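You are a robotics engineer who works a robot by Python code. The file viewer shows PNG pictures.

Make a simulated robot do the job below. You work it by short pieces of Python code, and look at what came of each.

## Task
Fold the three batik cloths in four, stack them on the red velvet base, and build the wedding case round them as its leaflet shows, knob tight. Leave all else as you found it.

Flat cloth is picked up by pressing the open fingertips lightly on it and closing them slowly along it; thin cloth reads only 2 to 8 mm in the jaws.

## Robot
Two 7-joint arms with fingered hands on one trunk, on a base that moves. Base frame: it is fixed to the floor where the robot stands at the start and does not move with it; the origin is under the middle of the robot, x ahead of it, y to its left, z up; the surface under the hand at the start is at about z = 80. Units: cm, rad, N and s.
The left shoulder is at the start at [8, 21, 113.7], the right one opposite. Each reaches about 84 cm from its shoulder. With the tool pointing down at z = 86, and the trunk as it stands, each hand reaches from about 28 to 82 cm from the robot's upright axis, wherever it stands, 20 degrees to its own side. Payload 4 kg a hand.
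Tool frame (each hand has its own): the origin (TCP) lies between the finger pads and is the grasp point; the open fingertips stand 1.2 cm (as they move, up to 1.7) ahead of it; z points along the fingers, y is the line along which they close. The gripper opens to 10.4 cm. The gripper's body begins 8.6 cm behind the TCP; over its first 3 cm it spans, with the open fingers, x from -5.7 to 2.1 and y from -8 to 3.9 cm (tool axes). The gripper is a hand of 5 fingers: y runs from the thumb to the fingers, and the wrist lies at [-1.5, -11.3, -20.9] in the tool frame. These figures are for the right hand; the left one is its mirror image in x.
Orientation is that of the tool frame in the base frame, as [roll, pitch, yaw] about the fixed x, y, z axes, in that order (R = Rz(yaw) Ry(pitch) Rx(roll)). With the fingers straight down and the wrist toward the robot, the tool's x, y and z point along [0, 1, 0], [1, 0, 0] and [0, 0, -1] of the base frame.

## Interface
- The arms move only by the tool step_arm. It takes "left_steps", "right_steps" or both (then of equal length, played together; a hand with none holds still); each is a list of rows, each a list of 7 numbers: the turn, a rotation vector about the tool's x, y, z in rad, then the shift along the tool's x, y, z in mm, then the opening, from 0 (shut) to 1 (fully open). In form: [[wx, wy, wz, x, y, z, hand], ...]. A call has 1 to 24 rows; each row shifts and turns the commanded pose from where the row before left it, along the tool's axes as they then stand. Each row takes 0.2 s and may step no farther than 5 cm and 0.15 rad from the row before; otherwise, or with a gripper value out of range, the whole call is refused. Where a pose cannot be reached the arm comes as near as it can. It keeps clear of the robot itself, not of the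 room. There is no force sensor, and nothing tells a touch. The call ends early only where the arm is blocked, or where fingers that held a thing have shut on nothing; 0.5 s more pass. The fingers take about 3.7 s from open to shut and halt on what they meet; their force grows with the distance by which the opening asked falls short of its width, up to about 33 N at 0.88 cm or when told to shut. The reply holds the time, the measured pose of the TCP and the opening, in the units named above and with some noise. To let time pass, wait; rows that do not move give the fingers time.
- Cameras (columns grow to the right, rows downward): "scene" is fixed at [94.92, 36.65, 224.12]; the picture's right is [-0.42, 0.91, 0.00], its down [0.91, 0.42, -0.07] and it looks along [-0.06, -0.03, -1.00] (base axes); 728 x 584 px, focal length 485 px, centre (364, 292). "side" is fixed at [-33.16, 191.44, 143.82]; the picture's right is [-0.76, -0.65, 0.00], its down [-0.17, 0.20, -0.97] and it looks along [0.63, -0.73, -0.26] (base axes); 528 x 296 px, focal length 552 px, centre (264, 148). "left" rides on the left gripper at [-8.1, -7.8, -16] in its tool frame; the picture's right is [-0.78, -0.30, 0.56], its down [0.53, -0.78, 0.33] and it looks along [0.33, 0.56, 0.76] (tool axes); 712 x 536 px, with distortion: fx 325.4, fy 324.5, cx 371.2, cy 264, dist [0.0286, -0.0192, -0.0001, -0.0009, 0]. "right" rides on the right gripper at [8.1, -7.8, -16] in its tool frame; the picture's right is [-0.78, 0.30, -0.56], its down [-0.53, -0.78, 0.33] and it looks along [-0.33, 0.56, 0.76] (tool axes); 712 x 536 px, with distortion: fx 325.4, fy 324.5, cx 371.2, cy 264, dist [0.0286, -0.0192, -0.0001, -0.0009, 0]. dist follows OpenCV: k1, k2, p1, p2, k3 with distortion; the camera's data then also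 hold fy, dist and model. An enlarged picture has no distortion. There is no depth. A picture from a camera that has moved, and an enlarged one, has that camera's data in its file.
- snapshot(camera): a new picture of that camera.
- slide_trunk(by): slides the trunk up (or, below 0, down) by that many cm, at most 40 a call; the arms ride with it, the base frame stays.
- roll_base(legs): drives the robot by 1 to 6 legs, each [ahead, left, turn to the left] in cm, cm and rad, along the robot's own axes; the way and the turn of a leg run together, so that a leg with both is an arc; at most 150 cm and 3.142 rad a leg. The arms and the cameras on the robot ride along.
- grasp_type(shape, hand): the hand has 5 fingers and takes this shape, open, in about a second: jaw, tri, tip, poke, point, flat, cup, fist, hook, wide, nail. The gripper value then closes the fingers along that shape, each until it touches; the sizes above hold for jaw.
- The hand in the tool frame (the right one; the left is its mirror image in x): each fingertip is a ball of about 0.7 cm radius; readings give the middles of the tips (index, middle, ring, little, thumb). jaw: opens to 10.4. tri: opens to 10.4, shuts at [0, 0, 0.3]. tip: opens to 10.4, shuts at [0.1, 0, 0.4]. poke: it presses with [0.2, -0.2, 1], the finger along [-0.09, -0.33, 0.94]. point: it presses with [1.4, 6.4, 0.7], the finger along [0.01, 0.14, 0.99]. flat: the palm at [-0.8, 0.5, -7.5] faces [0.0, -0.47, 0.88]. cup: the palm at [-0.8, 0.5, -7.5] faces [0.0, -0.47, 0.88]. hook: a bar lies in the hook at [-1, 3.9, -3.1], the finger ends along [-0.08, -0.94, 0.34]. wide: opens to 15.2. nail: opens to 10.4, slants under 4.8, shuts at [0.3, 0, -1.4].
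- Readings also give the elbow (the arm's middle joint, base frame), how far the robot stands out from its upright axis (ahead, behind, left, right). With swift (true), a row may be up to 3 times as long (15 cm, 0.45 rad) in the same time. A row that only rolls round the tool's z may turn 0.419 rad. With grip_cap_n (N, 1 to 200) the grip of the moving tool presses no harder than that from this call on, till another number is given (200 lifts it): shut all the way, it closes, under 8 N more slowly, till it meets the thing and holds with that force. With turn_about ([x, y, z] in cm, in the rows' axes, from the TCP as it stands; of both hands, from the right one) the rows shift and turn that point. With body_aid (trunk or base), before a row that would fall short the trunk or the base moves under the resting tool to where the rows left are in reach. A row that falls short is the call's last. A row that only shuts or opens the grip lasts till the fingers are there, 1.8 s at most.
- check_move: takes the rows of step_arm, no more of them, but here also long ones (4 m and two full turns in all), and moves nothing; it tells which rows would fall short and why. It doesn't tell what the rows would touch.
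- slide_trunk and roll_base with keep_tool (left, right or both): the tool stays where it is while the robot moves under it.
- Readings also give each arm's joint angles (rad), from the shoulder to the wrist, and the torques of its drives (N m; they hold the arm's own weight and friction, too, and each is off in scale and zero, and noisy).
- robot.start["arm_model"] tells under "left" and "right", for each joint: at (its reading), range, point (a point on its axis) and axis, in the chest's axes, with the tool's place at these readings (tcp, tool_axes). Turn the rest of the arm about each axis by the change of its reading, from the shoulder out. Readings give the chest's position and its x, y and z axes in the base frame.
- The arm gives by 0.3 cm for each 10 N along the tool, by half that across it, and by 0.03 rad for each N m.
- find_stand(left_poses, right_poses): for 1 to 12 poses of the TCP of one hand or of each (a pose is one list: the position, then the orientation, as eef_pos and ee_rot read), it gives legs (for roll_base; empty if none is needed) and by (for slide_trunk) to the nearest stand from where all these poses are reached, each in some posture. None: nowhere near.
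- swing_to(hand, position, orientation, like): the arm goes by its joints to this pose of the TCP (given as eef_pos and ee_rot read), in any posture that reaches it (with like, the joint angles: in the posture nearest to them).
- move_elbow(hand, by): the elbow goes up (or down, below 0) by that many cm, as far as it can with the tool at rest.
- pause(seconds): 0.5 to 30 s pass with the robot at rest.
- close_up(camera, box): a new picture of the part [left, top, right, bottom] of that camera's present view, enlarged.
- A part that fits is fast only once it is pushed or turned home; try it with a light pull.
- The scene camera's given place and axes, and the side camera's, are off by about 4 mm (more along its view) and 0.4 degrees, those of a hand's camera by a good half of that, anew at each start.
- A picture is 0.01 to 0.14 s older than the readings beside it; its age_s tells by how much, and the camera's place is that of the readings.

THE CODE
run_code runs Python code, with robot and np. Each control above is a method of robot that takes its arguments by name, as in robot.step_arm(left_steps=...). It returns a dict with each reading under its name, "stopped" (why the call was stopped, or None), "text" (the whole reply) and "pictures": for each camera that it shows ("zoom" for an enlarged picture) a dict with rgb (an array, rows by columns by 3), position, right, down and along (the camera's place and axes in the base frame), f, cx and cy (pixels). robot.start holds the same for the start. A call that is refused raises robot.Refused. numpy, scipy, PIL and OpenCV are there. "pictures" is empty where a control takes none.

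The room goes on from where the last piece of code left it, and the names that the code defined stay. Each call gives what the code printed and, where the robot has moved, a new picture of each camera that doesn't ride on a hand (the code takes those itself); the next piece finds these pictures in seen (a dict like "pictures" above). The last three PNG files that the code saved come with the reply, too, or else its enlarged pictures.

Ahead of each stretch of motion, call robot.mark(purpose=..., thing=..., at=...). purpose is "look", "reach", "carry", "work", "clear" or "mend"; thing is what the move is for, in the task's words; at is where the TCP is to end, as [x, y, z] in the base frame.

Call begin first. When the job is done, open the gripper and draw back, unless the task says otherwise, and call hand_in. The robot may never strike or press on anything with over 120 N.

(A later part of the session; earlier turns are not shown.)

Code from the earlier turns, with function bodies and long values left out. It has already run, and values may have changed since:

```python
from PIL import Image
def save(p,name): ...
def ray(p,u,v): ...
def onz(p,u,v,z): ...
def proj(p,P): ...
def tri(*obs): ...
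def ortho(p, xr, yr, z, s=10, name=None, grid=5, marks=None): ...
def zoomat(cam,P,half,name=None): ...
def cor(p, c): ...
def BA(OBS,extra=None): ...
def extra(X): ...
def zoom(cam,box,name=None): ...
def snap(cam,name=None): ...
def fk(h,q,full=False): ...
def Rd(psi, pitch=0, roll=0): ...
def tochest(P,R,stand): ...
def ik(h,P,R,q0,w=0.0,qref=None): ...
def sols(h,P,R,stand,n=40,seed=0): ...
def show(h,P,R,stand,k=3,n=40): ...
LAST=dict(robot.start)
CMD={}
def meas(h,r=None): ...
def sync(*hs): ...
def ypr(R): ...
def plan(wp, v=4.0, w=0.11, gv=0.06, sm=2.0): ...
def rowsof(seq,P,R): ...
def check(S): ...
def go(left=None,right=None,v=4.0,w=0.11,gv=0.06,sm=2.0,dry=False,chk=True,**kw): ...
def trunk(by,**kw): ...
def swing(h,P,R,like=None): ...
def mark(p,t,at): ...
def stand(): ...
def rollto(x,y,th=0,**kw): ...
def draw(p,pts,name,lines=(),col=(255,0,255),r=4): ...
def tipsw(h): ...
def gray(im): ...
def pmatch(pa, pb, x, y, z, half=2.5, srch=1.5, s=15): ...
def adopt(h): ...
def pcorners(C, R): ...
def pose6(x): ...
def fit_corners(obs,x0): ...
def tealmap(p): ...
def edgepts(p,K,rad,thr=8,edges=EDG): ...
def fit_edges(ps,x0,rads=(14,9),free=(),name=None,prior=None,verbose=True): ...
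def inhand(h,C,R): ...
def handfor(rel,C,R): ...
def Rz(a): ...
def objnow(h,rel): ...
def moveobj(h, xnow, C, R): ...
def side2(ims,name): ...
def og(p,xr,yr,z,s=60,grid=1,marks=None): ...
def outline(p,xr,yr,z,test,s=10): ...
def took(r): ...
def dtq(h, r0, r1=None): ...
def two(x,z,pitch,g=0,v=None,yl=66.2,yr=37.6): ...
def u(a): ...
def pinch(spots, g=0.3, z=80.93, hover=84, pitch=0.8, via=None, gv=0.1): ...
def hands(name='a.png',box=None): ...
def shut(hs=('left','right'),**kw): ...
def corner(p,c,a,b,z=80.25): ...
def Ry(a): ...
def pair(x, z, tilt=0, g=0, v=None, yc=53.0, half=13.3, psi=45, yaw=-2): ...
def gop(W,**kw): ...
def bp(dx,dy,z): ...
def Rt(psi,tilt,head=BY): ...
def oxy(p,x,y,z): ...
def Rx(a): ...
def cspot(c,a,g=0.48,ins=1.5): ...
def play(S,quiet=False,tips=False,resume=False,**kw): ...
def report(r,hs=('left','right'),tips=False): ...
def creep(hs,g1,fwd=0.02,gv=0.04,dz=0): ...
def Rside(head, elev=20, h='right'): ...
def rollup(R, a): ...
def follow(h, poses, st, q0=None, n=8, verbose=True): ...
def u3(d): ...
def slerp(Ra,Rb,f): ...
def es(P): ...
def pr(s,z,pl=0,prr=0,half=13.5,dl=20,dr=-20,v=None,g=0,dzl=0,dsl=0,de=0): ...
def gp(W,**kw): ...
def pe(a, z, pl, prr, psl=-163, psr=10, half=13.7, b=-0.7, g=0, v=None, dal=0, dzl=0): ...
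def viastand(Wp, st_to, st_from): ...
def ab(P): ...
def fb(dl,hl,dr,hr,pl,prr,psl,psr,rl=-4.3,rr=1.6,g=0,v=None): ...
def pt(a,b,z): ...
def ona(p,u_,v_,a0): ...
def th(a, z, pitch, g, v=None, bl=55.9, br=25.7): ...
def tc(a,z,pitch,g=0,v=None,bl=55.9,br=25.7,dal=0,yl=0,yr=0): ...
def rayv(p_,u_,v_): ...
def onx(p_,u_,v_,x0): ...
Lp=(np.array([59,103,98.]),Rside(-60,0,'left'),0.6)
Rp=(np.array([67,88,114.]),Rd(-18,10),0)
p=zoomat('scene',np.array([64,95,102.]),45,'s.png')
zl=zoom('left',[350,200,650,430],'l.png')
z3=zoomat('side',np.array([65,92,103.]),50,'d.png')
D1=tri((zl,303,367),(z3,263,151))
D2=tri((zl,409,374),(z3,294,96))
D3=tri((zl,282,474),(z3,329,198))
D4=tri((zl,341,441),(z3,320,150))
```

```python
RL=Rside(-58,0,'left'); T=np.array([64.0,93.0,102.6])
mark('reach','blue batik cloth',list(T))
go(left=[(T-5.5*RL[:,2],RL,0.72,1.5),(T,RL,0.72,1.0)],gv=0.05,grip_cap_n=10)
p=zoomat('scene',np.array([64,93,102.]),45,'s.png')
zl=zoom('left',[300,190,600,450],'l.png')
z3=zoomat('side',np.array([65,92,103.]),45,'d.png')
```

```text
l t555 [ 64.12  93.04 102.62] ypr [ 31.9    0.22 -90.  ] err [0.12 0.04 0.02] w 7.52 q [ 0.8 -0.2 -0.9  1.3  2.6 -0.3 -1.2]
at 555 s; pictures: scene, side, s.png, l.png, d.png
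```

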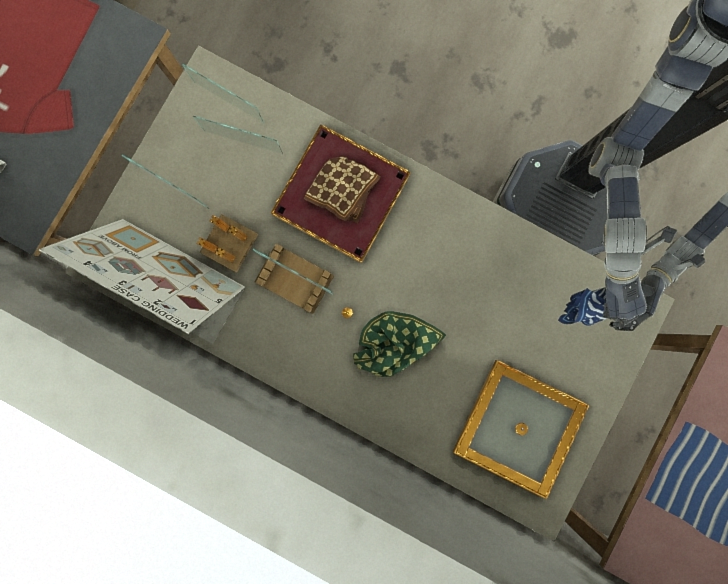

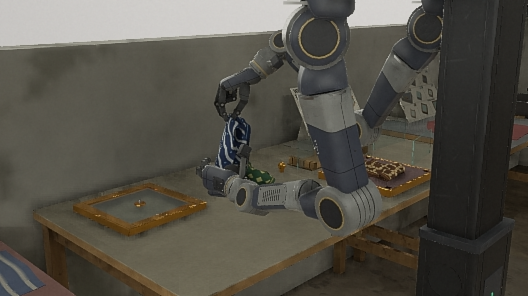

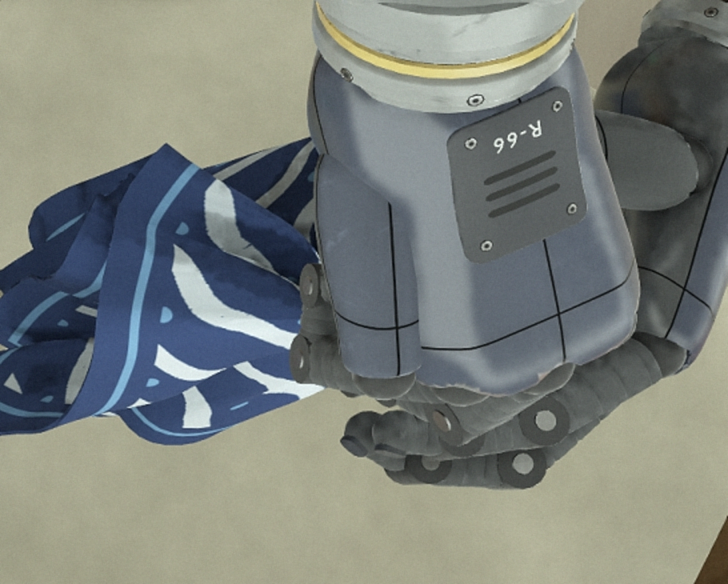

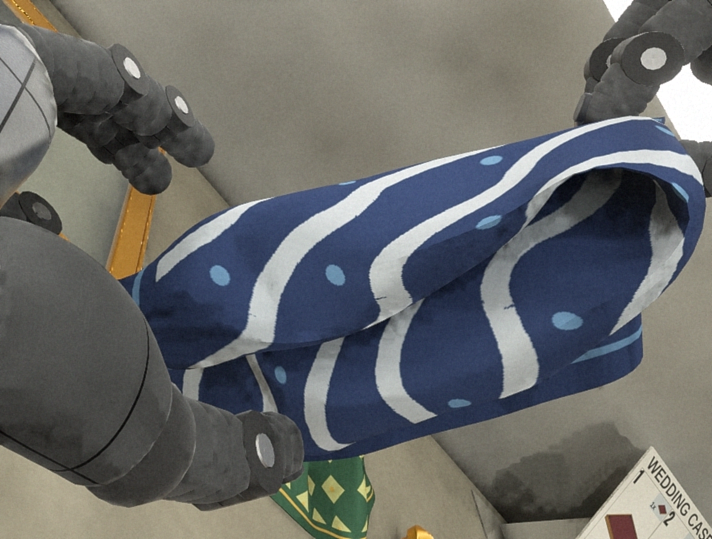

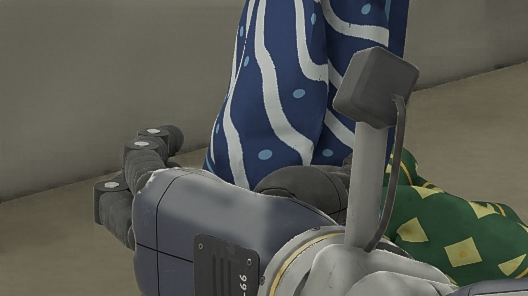

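```python
T2=T+0.8*RL[:,2]+[0,0,0.3]
go(left=[(T2,RL,0.62,0.5),(T2+0.2*RL[:,2],RL,0.0,0.3)],gv=0.055,grip_cap_n=10,resume=True)
shut(('left',),grip_cap_n=10)
zl=zoom('left',[300,190,600,450],'l.png')
z3=zoomat('side',np.array([65,92,103.]),45,'d.png')
p=zoomat('scene',np.array([64,93,102.]),45,'s.png')
```

```text
l t560 [ 64.69  92.14 102.95] ypr [ 31.84   0.32 -90.1 ] err [ 0.16 -0.01  0.05] w 0.8 q [ 1.1 -0.2 -1.2  1.3  2.4 -0.4 -1.1]
l t561 [ 64.69  92.14 102.95] ypr [ 31.84   0.32 -90.1 ] err [ 0.16 -0.01  0.05] w 0.56 q [ 1.1 -0.2 -1.2  1.3  2.4 -0.4 -1.1]
   tips [-0.83, 0.99, 0.45] [0.88, 0.8, 0.36] [-0.16, -0.41, 0.04]
at 561 s; pictures: scene, side, l.png, d.png, s.png
```

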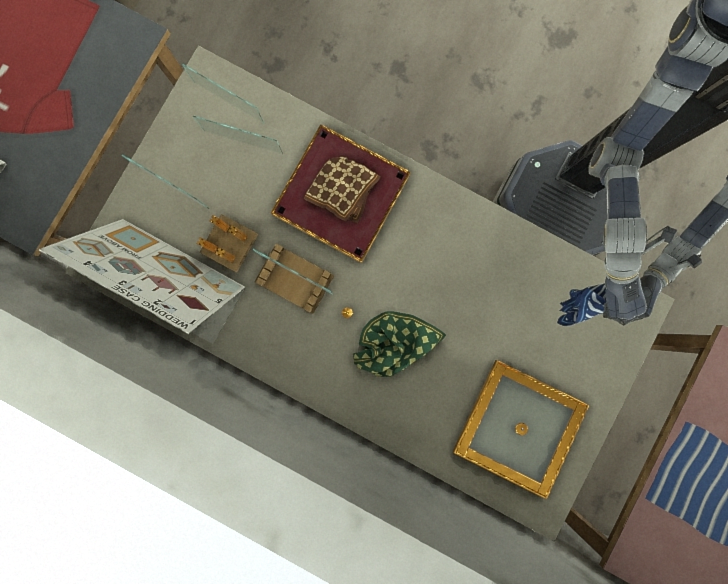

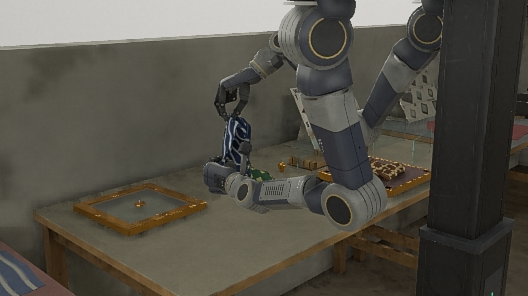

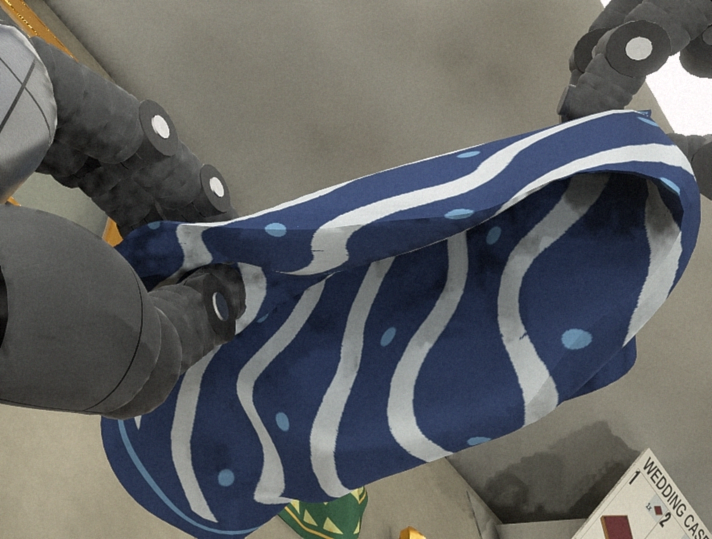

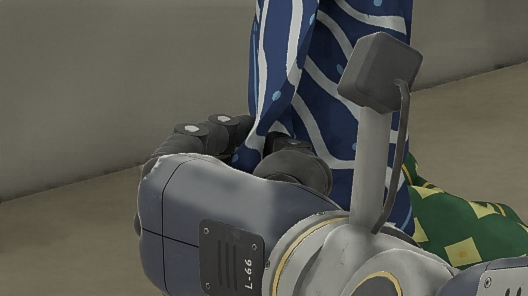

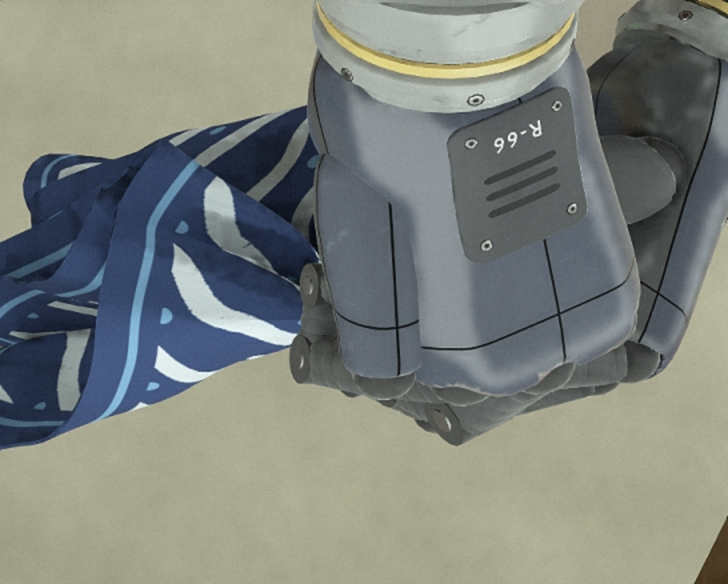

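```python
mark('mend','blue batik cloth',[64,98,123])
Rn=Rd(48,10)
go(left=[(T2+[0,0,3],RL,0)],right=[(np.array([68.5,83,112.]),Rn,0)],v=1.5,grip_cap_n=10,resume=True)
go(right=[(np.array([68.5,82.7,112.]),Rn,0.35,0.2),(np.array([68,74,116.]),Rd(50,20),0.5,2)],gv=0.06,resume=True)
Lw=[(np.array([64,96,114.]),slerp(RL,Rd(-35,30),0.5),0),(np.array([64,98,123.]),Rd(-35,30),0)]
Rw=[(np.array([64,68,108.]),slerp(Rd(50,20),Rside(55,0),0.5),0.55),(np.array([60,72,97.]),Rside(55,0),0.6)]
follow('left',[w_[:2] for w_ in Lw],stand()); follow('right',[w_[:2] for w_ in Rw],stand())
go(left=Lw,right=Rw,v=2.5,dry=True)
```

```text
l t563 [ 64.6   92.29 105.89] ypr [ 31.84   0.32 -90.1 ] err [ 0.18 -0.03 -0.01] w 0.52 q [ 0.9 -0.2 -1.   1.5  2.3 -0.3 -1. ]
r t563 [ 68.57  82.94 111.96] ypr [ 48.01 -10.12   0.12] err [ 0.07 -0.06 -0.04] w 0.64 q [-0.1  0.7  0.1  1.5  0.5 -1.6 -0.8]
r t567 [ 68.05  73.88 116.01] ypr [ 50.03 -19.69   0.18] err [ 0.05 -0.12  0.01] w 5.12 q [ 0.1  0.7  0.3  1.5  0.8 -1.7 -1. ]
l [ 64.  96. 114.] err 0.00 margin 0.69 (j4) [ 0.4 -0.  -0.5  1.9  0.8 -0.6  0. ]
l [ 64.  98. 123.] err 0.00 margin 0.52 (j4) [ 0.4  0.5 -0.5  2.   0.5 -1.3 -0.1]
r [ 64.  68. 108.] err 0.00 margin 0.49 (j6) [ 0.1  0.4  0.6  1.3  1.2 -1.5 -0.7]
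r [60. 72. 97.] err 0.00 margin 0.77 (j5) [-0.3 -0.1  0.6  1.1  2.1 -0.9 -0.7]
19 rows every row is in reach
left fingertips at the last pose, as now bent (base frame): [[64.4, 96.7, 123.1], [65.3, 98.2, 123.2], [62.6, 102.1, 128.4], [63.0, 103.3, 128.8], [63.8, 98.1, 122.7]]
right fingertips at the last pose, as now bent (base frame): [[63.0, 70.4, 97.9], [63.0, 70.4, 96.1], [56.3, 67.8, 94.5], [55.8, 67.4, 93.3], [57.4, 74.2, 97.0]]
at 568 s; pictures: scene, side
```

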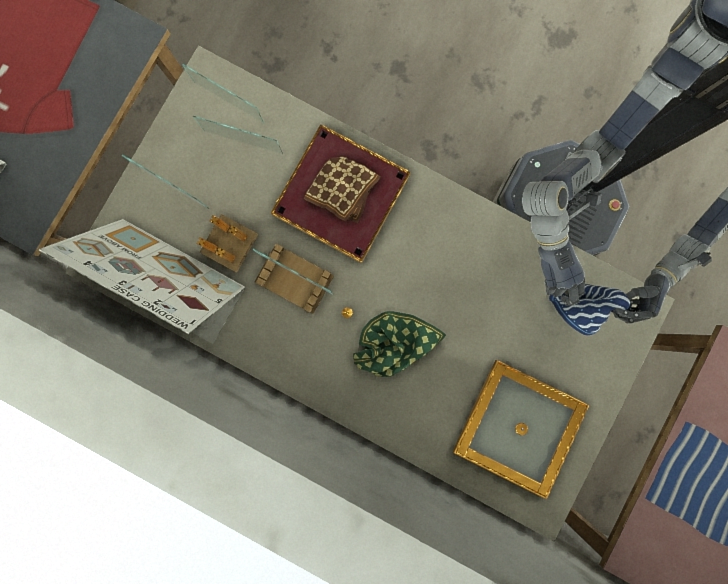

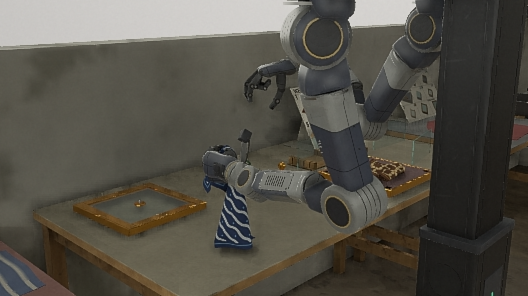

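```python
z3=zoomat('side',np.array([65,88,93.]),70,'d.png')
p=zoomat('scene',np.array([66,88,92.]),50,'s.png')
hands('a.png')
```

```text
at 568 s; pictures: d.png, s.png, a.png
```

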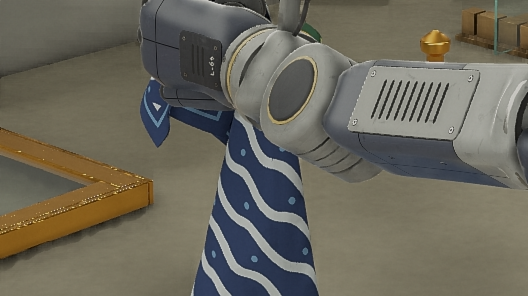

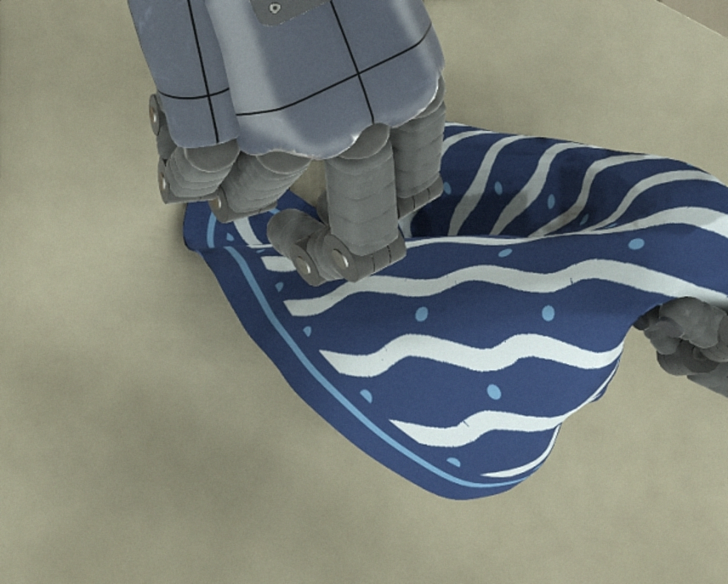

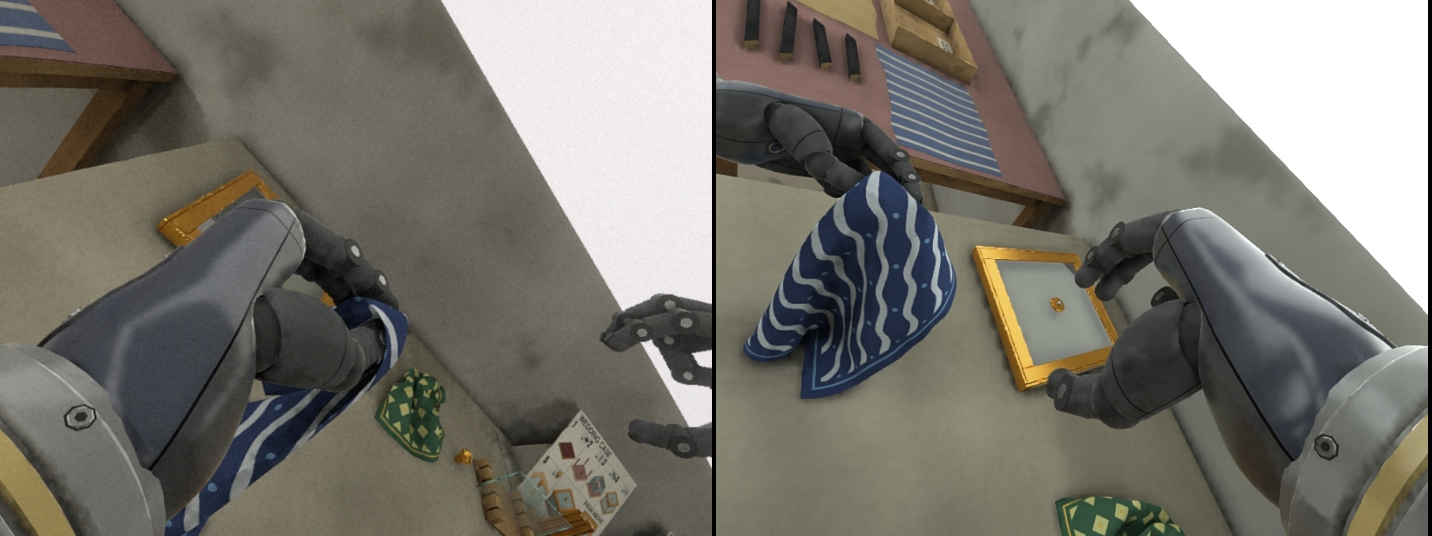

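```python
Lw=[(np.array([65,95,114.]),slerp(RL,Rd(-35,35),0.5),0),(np.array([67,96,122.]),Rd(-35,35),0)]
go(left=Lw,right=Rw,v=2.0,resume=True,grip_cap_n=10)
print(LAST['left_elbow'],LAST['right_elbow'])
took(robot.pause(seconds=1.0))
z3=zoomat('side',np.array([66,92,102.]),85,'d.png')
p=zoomat('scene',np.array([66,90,100.]),55,'s.png')
hands('a.png')
```

```text
l t572 [ 67.15  96.   122.08] ypr [-35.11 -35.1    0.  ] err [0.15 0.   0.08] w 0.52 q [ 0.4  0.5 -0.6  1.9  0.5 -1.1 -0.1]
r t572 [60.02 72.02 96.99] ypr [-35.02   0.19  89.81] err [ 0.02  0.02 -0.01] w 6.0 q [-0.2 -0.1  0.6  1.1  2.1 -0.9 -0.7]
[32.5, 120.2, 111.1] [14.0, 73.2, 108.4]
at 574 s; pictures: scene, side, d.png, s.png, a.png
```

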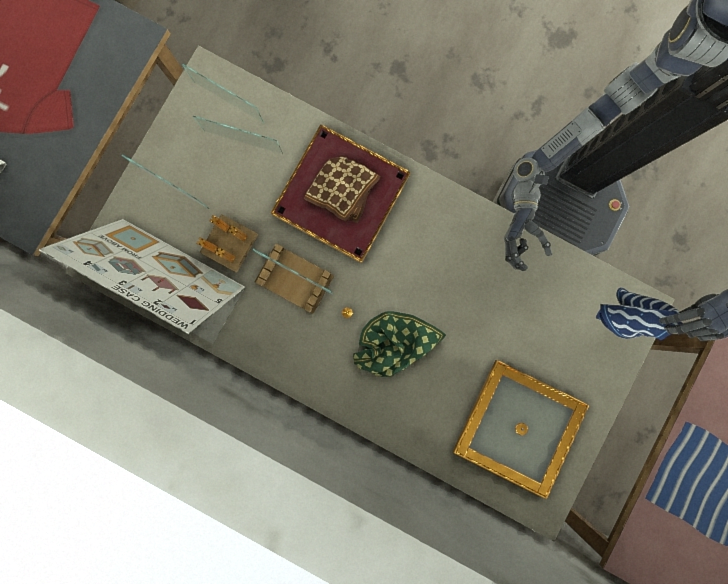

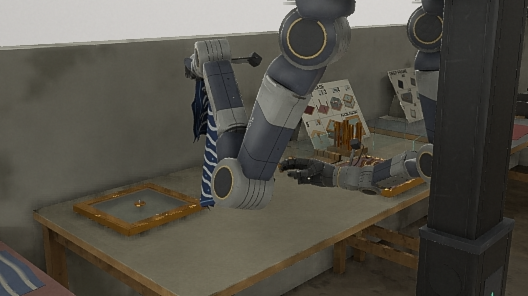

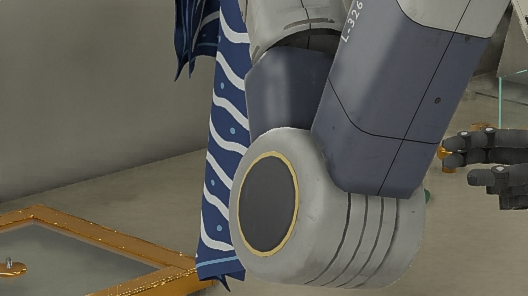

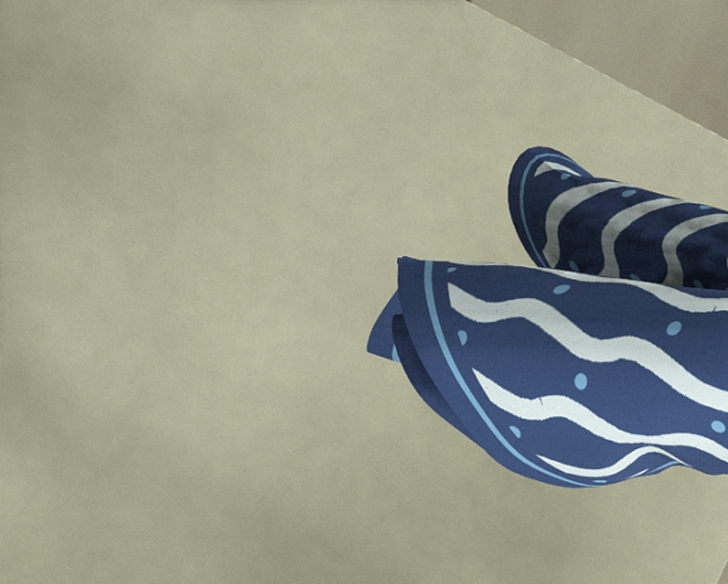

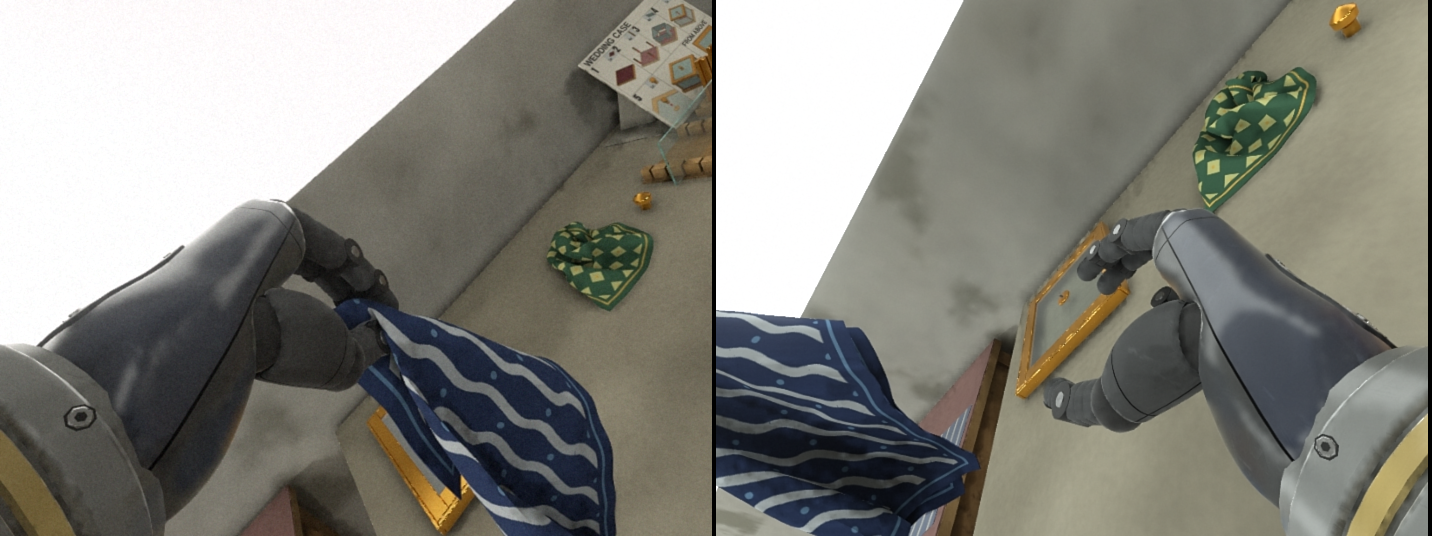

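```python
print([np.round(onz(p,530,152,z_),1) for z_ in (90,93,96)])
Lw=[(np.array([67,92,123.]),Rd(-12,35),0)]; Rw=[(np.array([57,79,96.]),Rside(48,0),0.7)]
go(left=Lw,right=Rw,v=1.0,w=0.06,resume=True,grip_cap_n=10)
took(robot.pause(seconds=1.0))
z3=zoomat('side',np.array([64,88,95.]),50,'d.png')
p=zoomat('scene',np.array([63,87,95.]),45,'s.png')
zr=snap('right','r.png')
```

```text
[array([55.2, 98.4, 90. ]), array([56.1, 97.1, 93. ]), array([57. , 95.7, 96. ])]
l t576 [ 67.18  91.93 123.01] ypr [-11.89 -35.21   0.07] err [ 0.18 -0.07  0.01] w 0.48 q [ 0.   0.6 -0.7  1.9 -0.3 -1.3  0.5]
r t576 [56.97 78.95 96.  ] ypr [-42.01   0.2   90.19] err [-0.03 -0.05  0.  ] w 6.96 q [-0.1 -0.3  0.1  1.2  2.7 -0.6 -1.2]
at 579 s; pictures: scene, side, d.png, s.png, r.png
```

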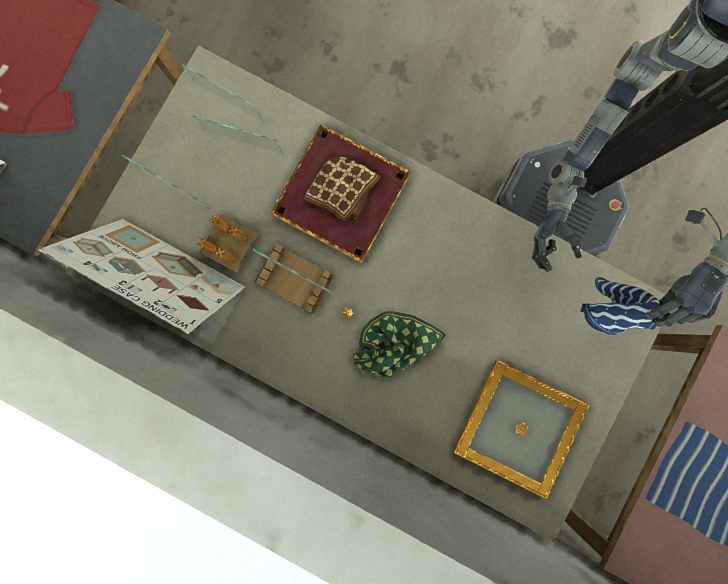

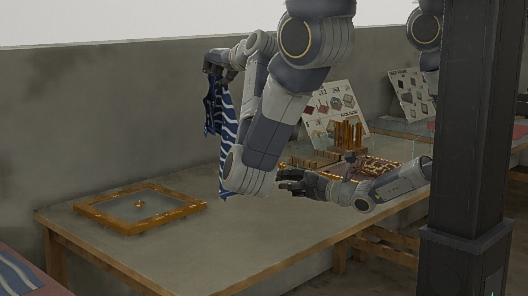

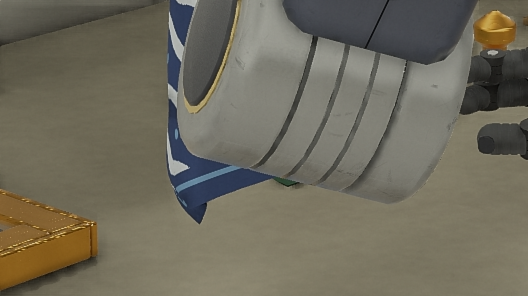

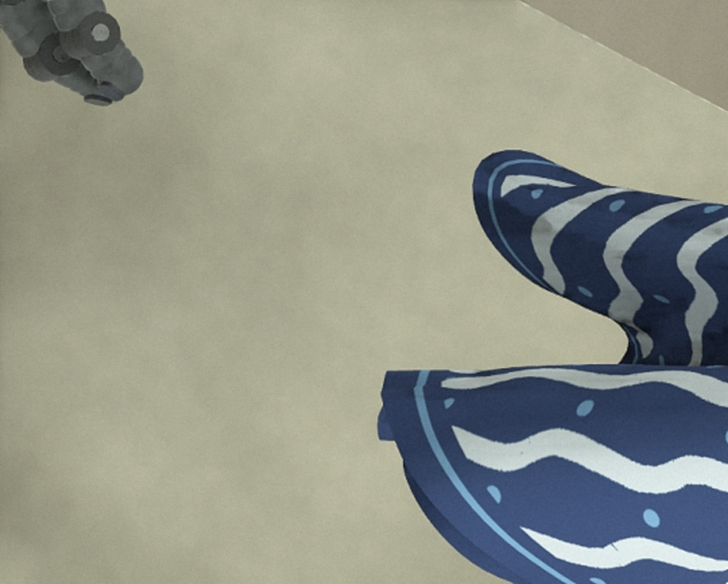

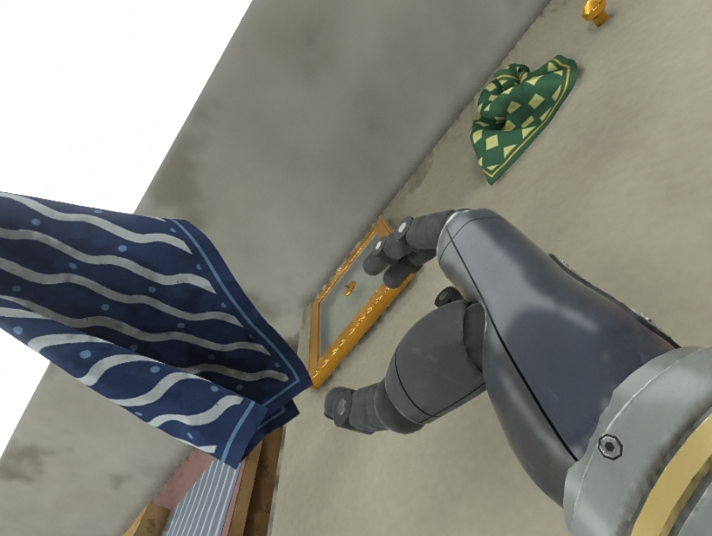

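```python
zr=zoom('right',[0,290,300,500],'r.png')
p=zoomat('scene',np.array([59,91,97.]),26,'s.png')
```

```text
at 579 s; pictures: r.png, s.png
```

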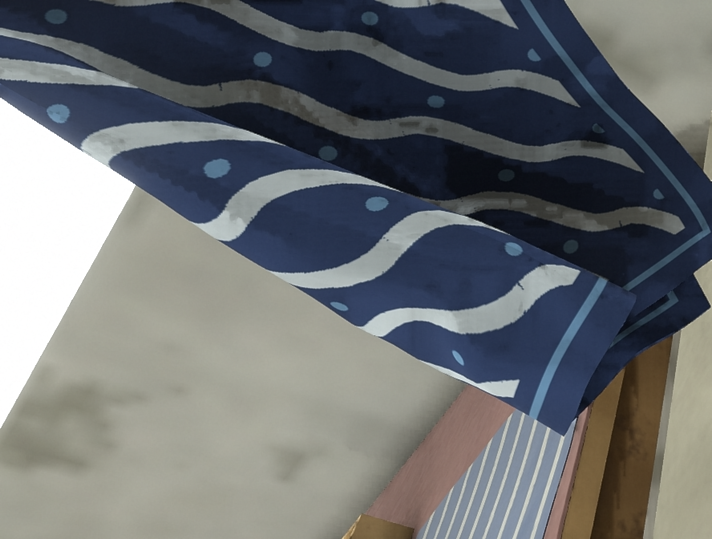

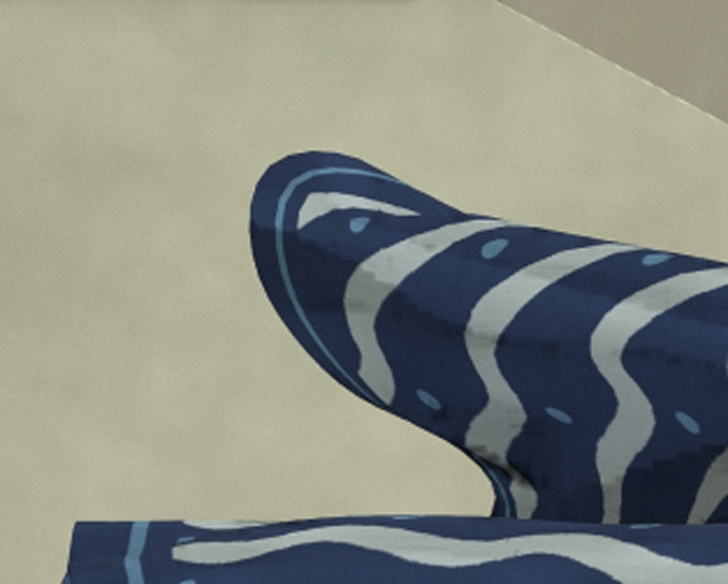

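```python
Y=[tri((zr,*a_),(p,*b_)) for a_,b_ in [((513,249),(359,224)),((376,204),(495,248)),((217,168),(655,259)),((577,272),(300,220))]]
for y_ in Y: print(y_)
z0=Y[0][0][2]
for z_ in (z0-3,z0-2): print([np.round(onz(p,*uv,z_),1) for uv in [(400,178),(350,156),(310,152),(268,172),(250,215),(262,280),(305,350),(385,408),(480,460)]])
print([np.round(onz(p,*uv,z_),1) for uv,z_ in [((428,399),z0),((558,414),z0+3.4)]])
print(np.round(zr['position'],1))
```

```text
(array([ 58.93,  88.88, 100.64]), [0.02, 0.02])
(array([ 59.37,  89.71, 104.33]), [0.03, 0.03])
(array([ 59.47,  90.68, 108.06]), [0.02, 0.02])
(array([58.79, 88.62, 98.78]), [0.02, 0.02])
[array([56.9, 90.5, 97.6]), array([56.9, 89.5, 97.6]), array([57.2, 88.8, 97.6]), array([57.9, 88.2, 97.6]), array([58.8, 88.2, 97.6]), array([59.8, 88.9, 97.6]), array([60.7, 90.2, 97.6]), array([61. , 92. , 97.6]), array([61.2, 94. , 97.6])]
[array([57.2, 90.1, 98.6]), array([57.2, 89.1, 98.6]), array([57.5, 88.4, 98.6]), array([58.2, 87.8, 98.6]), array([59. , 87.8, 98.6]), array([60.1, 88.5, 98.6]), array([60.9, 89.7, 98.6]), array([61.3, 91.5, 98.6]), array([61.5, 93.5, 98.6])]
[array([ 61.4,  91.3, 100.6]), array([ 61.5,  92.1, 104. ])]
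[ 40.5  72.1 104.1]
at 579 s; pictures: none, as the robot has not moved
```

```python
RR=Rside(70,0); T=np.array([59.2,91.1,99.3])
mark('reach','blue batik cloth',list(T))
W=[(T-6.5*RR[:,2],RR,0.55,1.5),(T,RR,0.55,1.0)]
follow('right',[w_[:2] for w_ in W],stand())
go(right=W,gv=0.05,grip_cap_n=10)
zr=zoom('right',[150,190,450,450],'e.png')
go(right=[(T+0.1*RR[:,2],RR,0.0,0.3)],gv=0.055,grip_cap_n=10,resume=True)
shut(('right',),grip_cap_n=10)
zr=zoom('right',[150,190,450,450],'r.png')
p=zoomat('scene',np.array([60,91,100.]),35,'s.png')
```

```text
r [57.  85.  99.3] err 0.00 margin 0.71 (j5) [-0.4 -0.2  0.4  1.3  2.2 -0.8 -0.7]
r [59.2 91.1 99.3] err 0.00 margin 0.54 (j5) [-0.4 -0.1  0.2  1.2  2.3 -0.6 -0.8]
r t582 [59.19 91.09 99.36] ypr [-20.07   0.22  90.  ] err [-0.01 -0.01  0.06] w 5.68 q [-0.3 -0.1  0.1  1.3  2.3 -0.6 -0.8]
r t585 [59.23 91.18 99.35] ypr [-20.07   0.22  90.  ] err [-0.   -0.01  0.05] w 1.32 q [-0.3 -0.1  0.1  1.3  2.3 -0.6 -0.8]
r t586 [59.24 91.17 99.35] ypr [-20.07   0.22  90.  ] err [ 0.01 -0.02  0.05] w 1.2 q [-0.3 -0.1  0.1  1.3  2.3 -0.6 -0.8]
   tips [0.75, 1.0, 0.34] [-0.87, 0.93, 0.21] [0.11, -0.47, 0.01]
at 587 s; pictures: scene, side, e.png, r.png, s.png
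```

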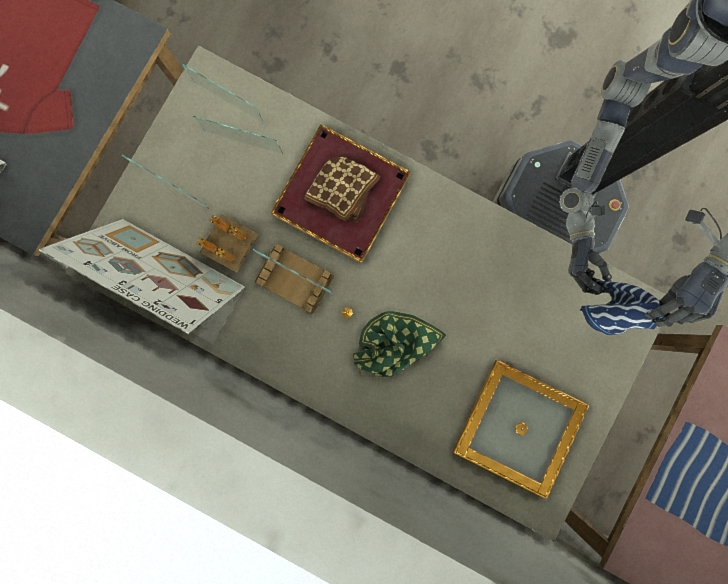

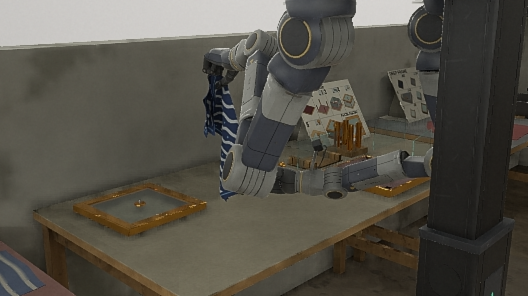

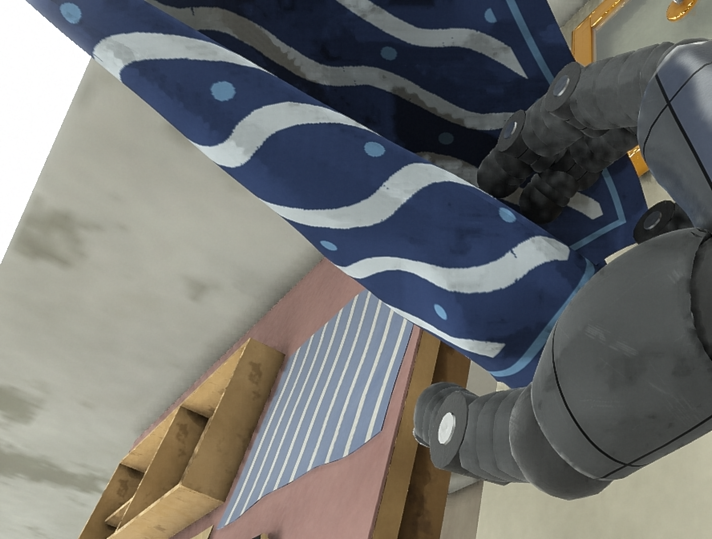

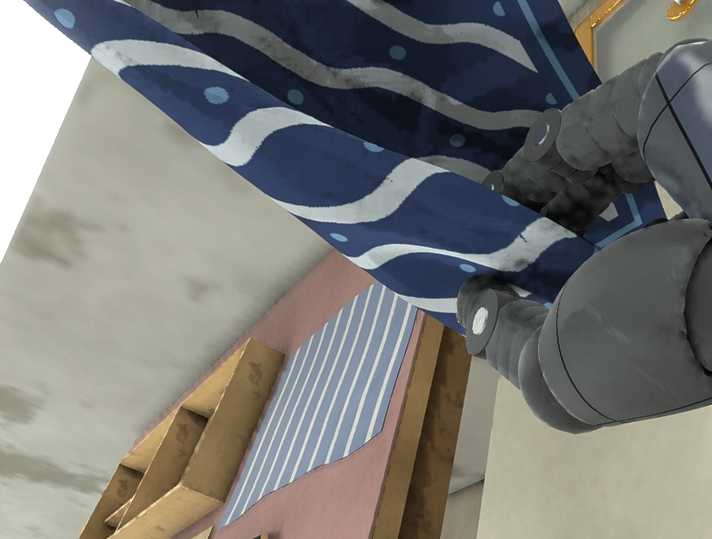

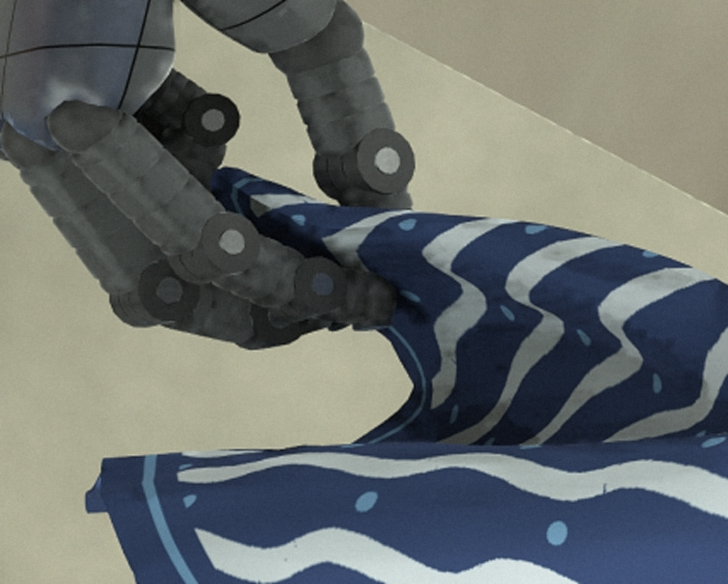

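```python
def tb(a,z,pitch,g=0,v=None,half=13.0,bc=38,dal=0,yl=0,yr=0):
    return tc(a,z,pitch,g,v,bl=bc+half,br=bc-half,dal=dal,yl=yl,yr=yr)
Lh,Rh=tb(10,110,15,yl=-8,yr=8)
mid=((np.array([63,98,117.]),slerp(CMD['left'][1],Lh[1],0.5),0),(np.array([57,82,104.]),slerp(CMD['right'][1],Rh[1],0.5),0))
W=[mid,(Lh,Rh)]
for i,h in enumerate(('left','right')): follow(h,[p_[i][:2] for p_ in W],stand())
mark('work','blue batik cloth',list(np.round(tb(17,84,0)[1][0],1)))
gp(W,v=2,dry=True)
gp(W,v=2)
print(LAST['left_elbow'],LAST['right_elbow'])
hands('a.png')
z3=zoomat('side',pt(10,38,102),80,'d.png')
p=zoomat('scene',pt(10,38,104),80,'s.png')
```

```text
l [ 63.  98. 117.] err 0.00 margin 0.50 (j4) [ 0.2  0.3 -0.6  2.1 -0.2 -1.3  0.4]
l [ 57.3 102.3 110. ] err 0.00 margin 0.41 (j4) [ 0.3  0.  -0.6  2.2 -0.1 -1.3  0.2]
r [ 57.  82. 104.] err 0.00 margin 0.70 (j4) [-0.4 -0.2  0.4  1.9  0.9 -0.8 -0. ]
r [ 55.7  76.4 110. ] err 0.00 margin 0.37 (j4) [-0.5 -0.   0.4  2.2  0.  -1.3 -0. ]
17 rows every row is in reach
left fingertips at the last pose, as now bent (base frame): [[58.2, 101.1, 109.9], [58.4, 102.9, 110.0], [55.8, 105.1, 116.2], [55.8, 106.3, 116.6], [57.0, 102.2, 109.8]]
right fingertips at the last pose, as now bent (base frame): [[56.7, 77.2, 110.0], [56.8, 75.5, 110.1], [53.9, 73.7, 116.3], [53.8, 72.5, 116.8], [55.3, 76.4, 109.9]]
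l t590 [ 57.37 102.26 110.03] ypr [-11.31 -14.82   0.12] err [ 0.11 -0.05  0.03] w 0.4 q [ 0.3  0.  -0.6  2.2 -0.1 -1.3  0.2]
r t590 [ 55.74  76.36 110.04] ypr [  4.88 -14.7    0.  ] err [0.04 0.   0.04] w 0.84 q [-0.4  0.   0.3  2.2  0.  -1.3 -0. ]
[20.2, 115.7, 108.1] [16.4, 72.7, 108.1]
at 592 s; pictures: scene, side, a.png, d.png, s.png
```

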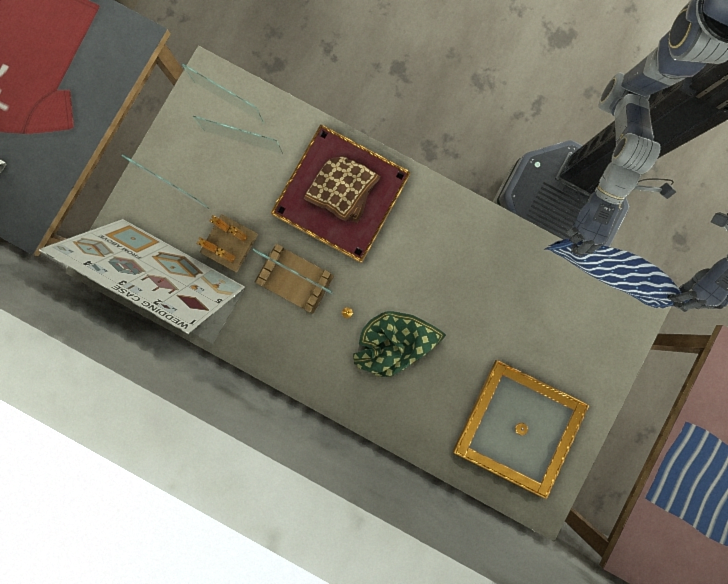

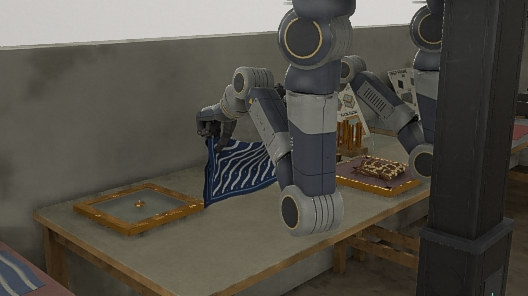

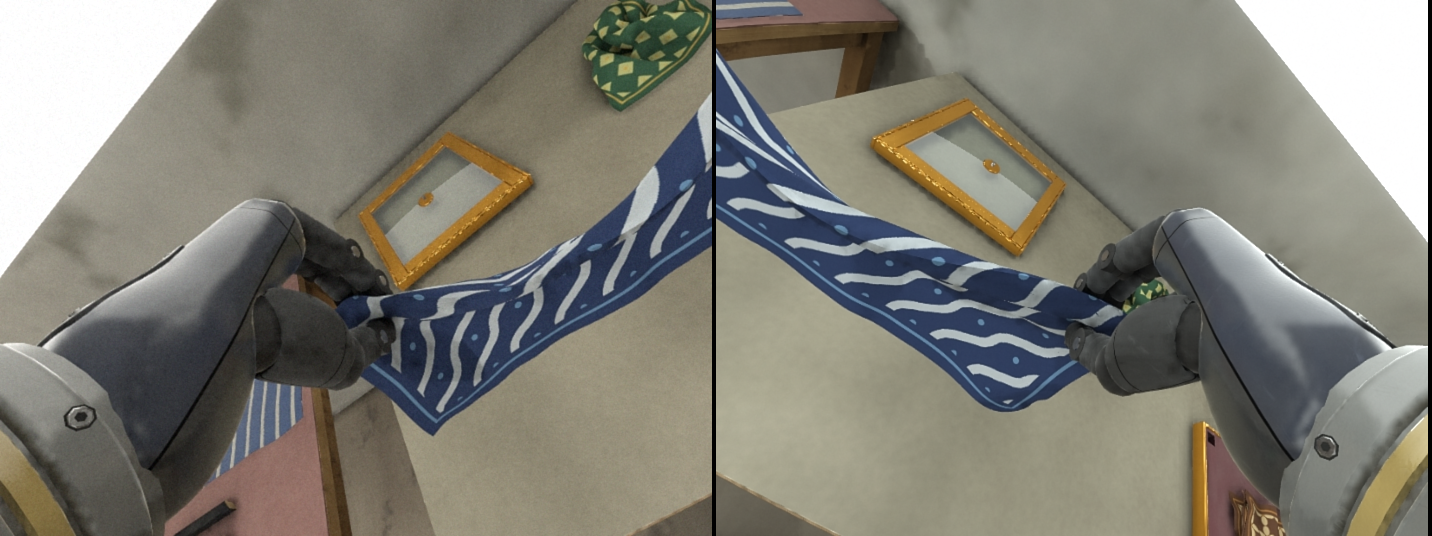

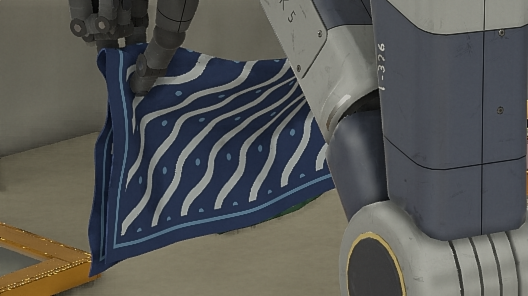

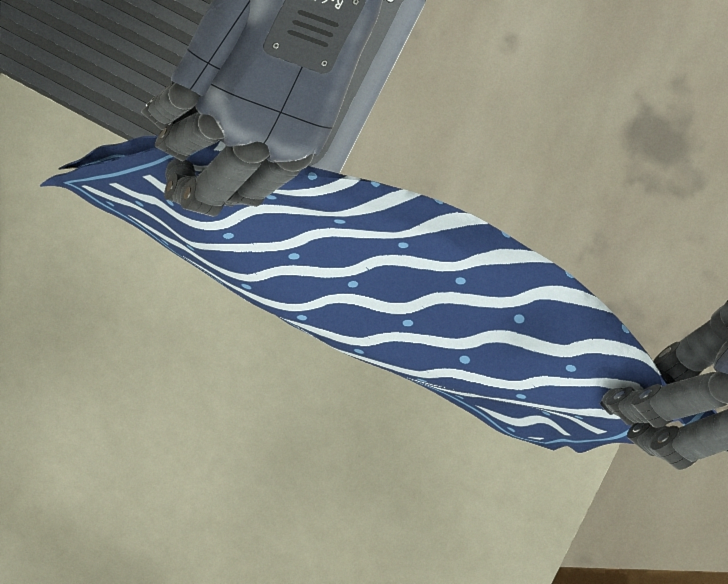

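```python
trunk(-8)
W=[tb(-2,100,5,half=13.5,yl=-8,yr=8),tb(-4,89,0,half=13.6,yl=-6,yr=6),tb(0,85.8,-12,half=13.6,yl=-3,yr=3),tb(8,84,-30,half=13.6),tb(16,83.3,-36,half=13.6)]
for i,h in enumerate(('left','right')): follow(h,[p_[i][:2] for p_ in W],stand())
gp(W,v=2,dry=True)
```

```text
chest [11.74, 94.11, 130.17] None
l [ 45.3 103.5 100. ] err 0.00 margin 0.15 (j4) [ 0.3 -0.3 -0.6  2.4 -0.3 -1.4  0.1]
l [ 43.3 103.7  89. ] err 0.00 margin 0.40 (j4) [ 0.2 -0.6 -0.5  2.2 -0.3 -1.   0. ]
l [ 47.3 103.5  85.8] err 0.00 margin 0.64 (j4) [ 0.3 -0.2 -0.6  1.9 -0.2 -1.3  0.2]
l [ 55.3 103.   84. ] err 0.00 margin 0.41 (j6) [ 0.2  0.4 -0.6  1.4  0.2 -1.6  0.4]
l [ 63.3 102.6  83.3] err 0.00 margin 0.50 (j6) [ 0.1  0.7 -0.6  0.9  0.4 -1.5  0.3]
r [ 43.7  76.6 100. ] err 0.00 margin 0.11 (j4) [-0.5 -0.4  0.3  2.5  0.  -1.4  0.1]
r [41.7 76.6 89. ] err 0.00 margin 0.37 (j4) [-0.5 -0.6  0.2  2.2 -0.1 -1.   0.3]
r [45.7 76.4 85.8] err 0.00 margin 0.60 (j4) [-0.5 -0.2  0.3  2.  -0.  -1.3  0.2]
r [53.7 75.9 84. ] err 0.00 margin 0.40 (j6) [-0.4  0.3  0.4  1.4 -0.1 -1.6  0. ]
r [61.7 75.4 83.3] err 0.00 margin 0.47 (j6) [-0.3  0.7  0.4  0.9 -0.2 -1.5 -0. ]
25 rows every row is in reach
left fingertips at the last pose, as now bent (base frame): [[63.8, 101.5, 82.4], [63.8, 103.3, 82.5], [66.9, 104.8, 88.7], [67.1, 105.9, 89.3], [62.9, 102.4, 83.4]]
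right fingertips at the last pose, as now bent (base frame): [[62.3, 76.1, 82.3], [62.2, 74.5, 82.5], [65.1, 72.6, 88.8], [65.2, 71.4, 89.3], [61.2, 75.5, 83.5]]
at 595 s; pictures: scene, side
```

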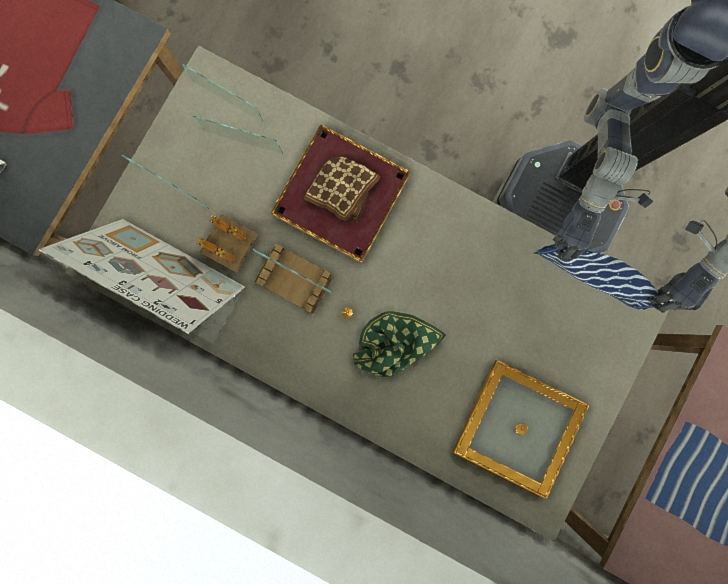

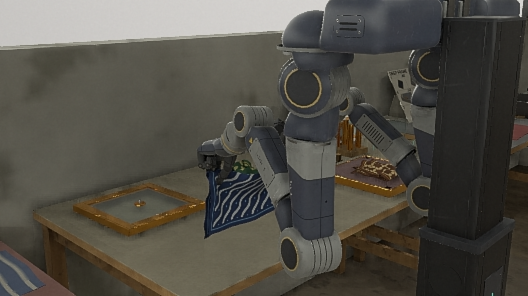

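```python
W=[tb(-4.5,97.5,0,half=13.5,yl=-8,yr=8),tb(-5,89,-3,half=13.6,yl=-6,yr=6),tb(0,85.8,-15,half=13.6,yl=-3,yr=3),tb(8,84,-30,half=13.6),tb(17,83.3,-36,half=13.6)]
gp(W,v=2)
print(LAST['left_elbow'],LAST['right_elbow'])
hands('a.png')
p=zoomat('scene',pt(10,38,81),100)
Image.fromarray(og(p,(40,72),(66,112),80.8,s=20,grid=2)).save('s.png')
z3=zoomat('side',pt(10,38,83),80,'d.png')
```

```text
l t603 [ 64.42 102.41  83.22] ypr [-3.49 35.9  -0.21] err [ 0.14 -0.08 -0.08] w 0.32 q [ 0.1  0.7 -0.5  0.8  0.4 -1.5  0.3]
r t603 [62.81 75.32 83.23] ypr [-3.81 36.02 -0.07] err [ 0.15 -0.02 -0.07] w 0.84 q [-0.2  0.7  0.4  0.9 -0.2 -1.5 -0. ]
[39.7, 115.8, 106.9] [35.6, 76.7, 105.9]
at 603 s; pictures: scene, side, a.png, s.png, d.png
```

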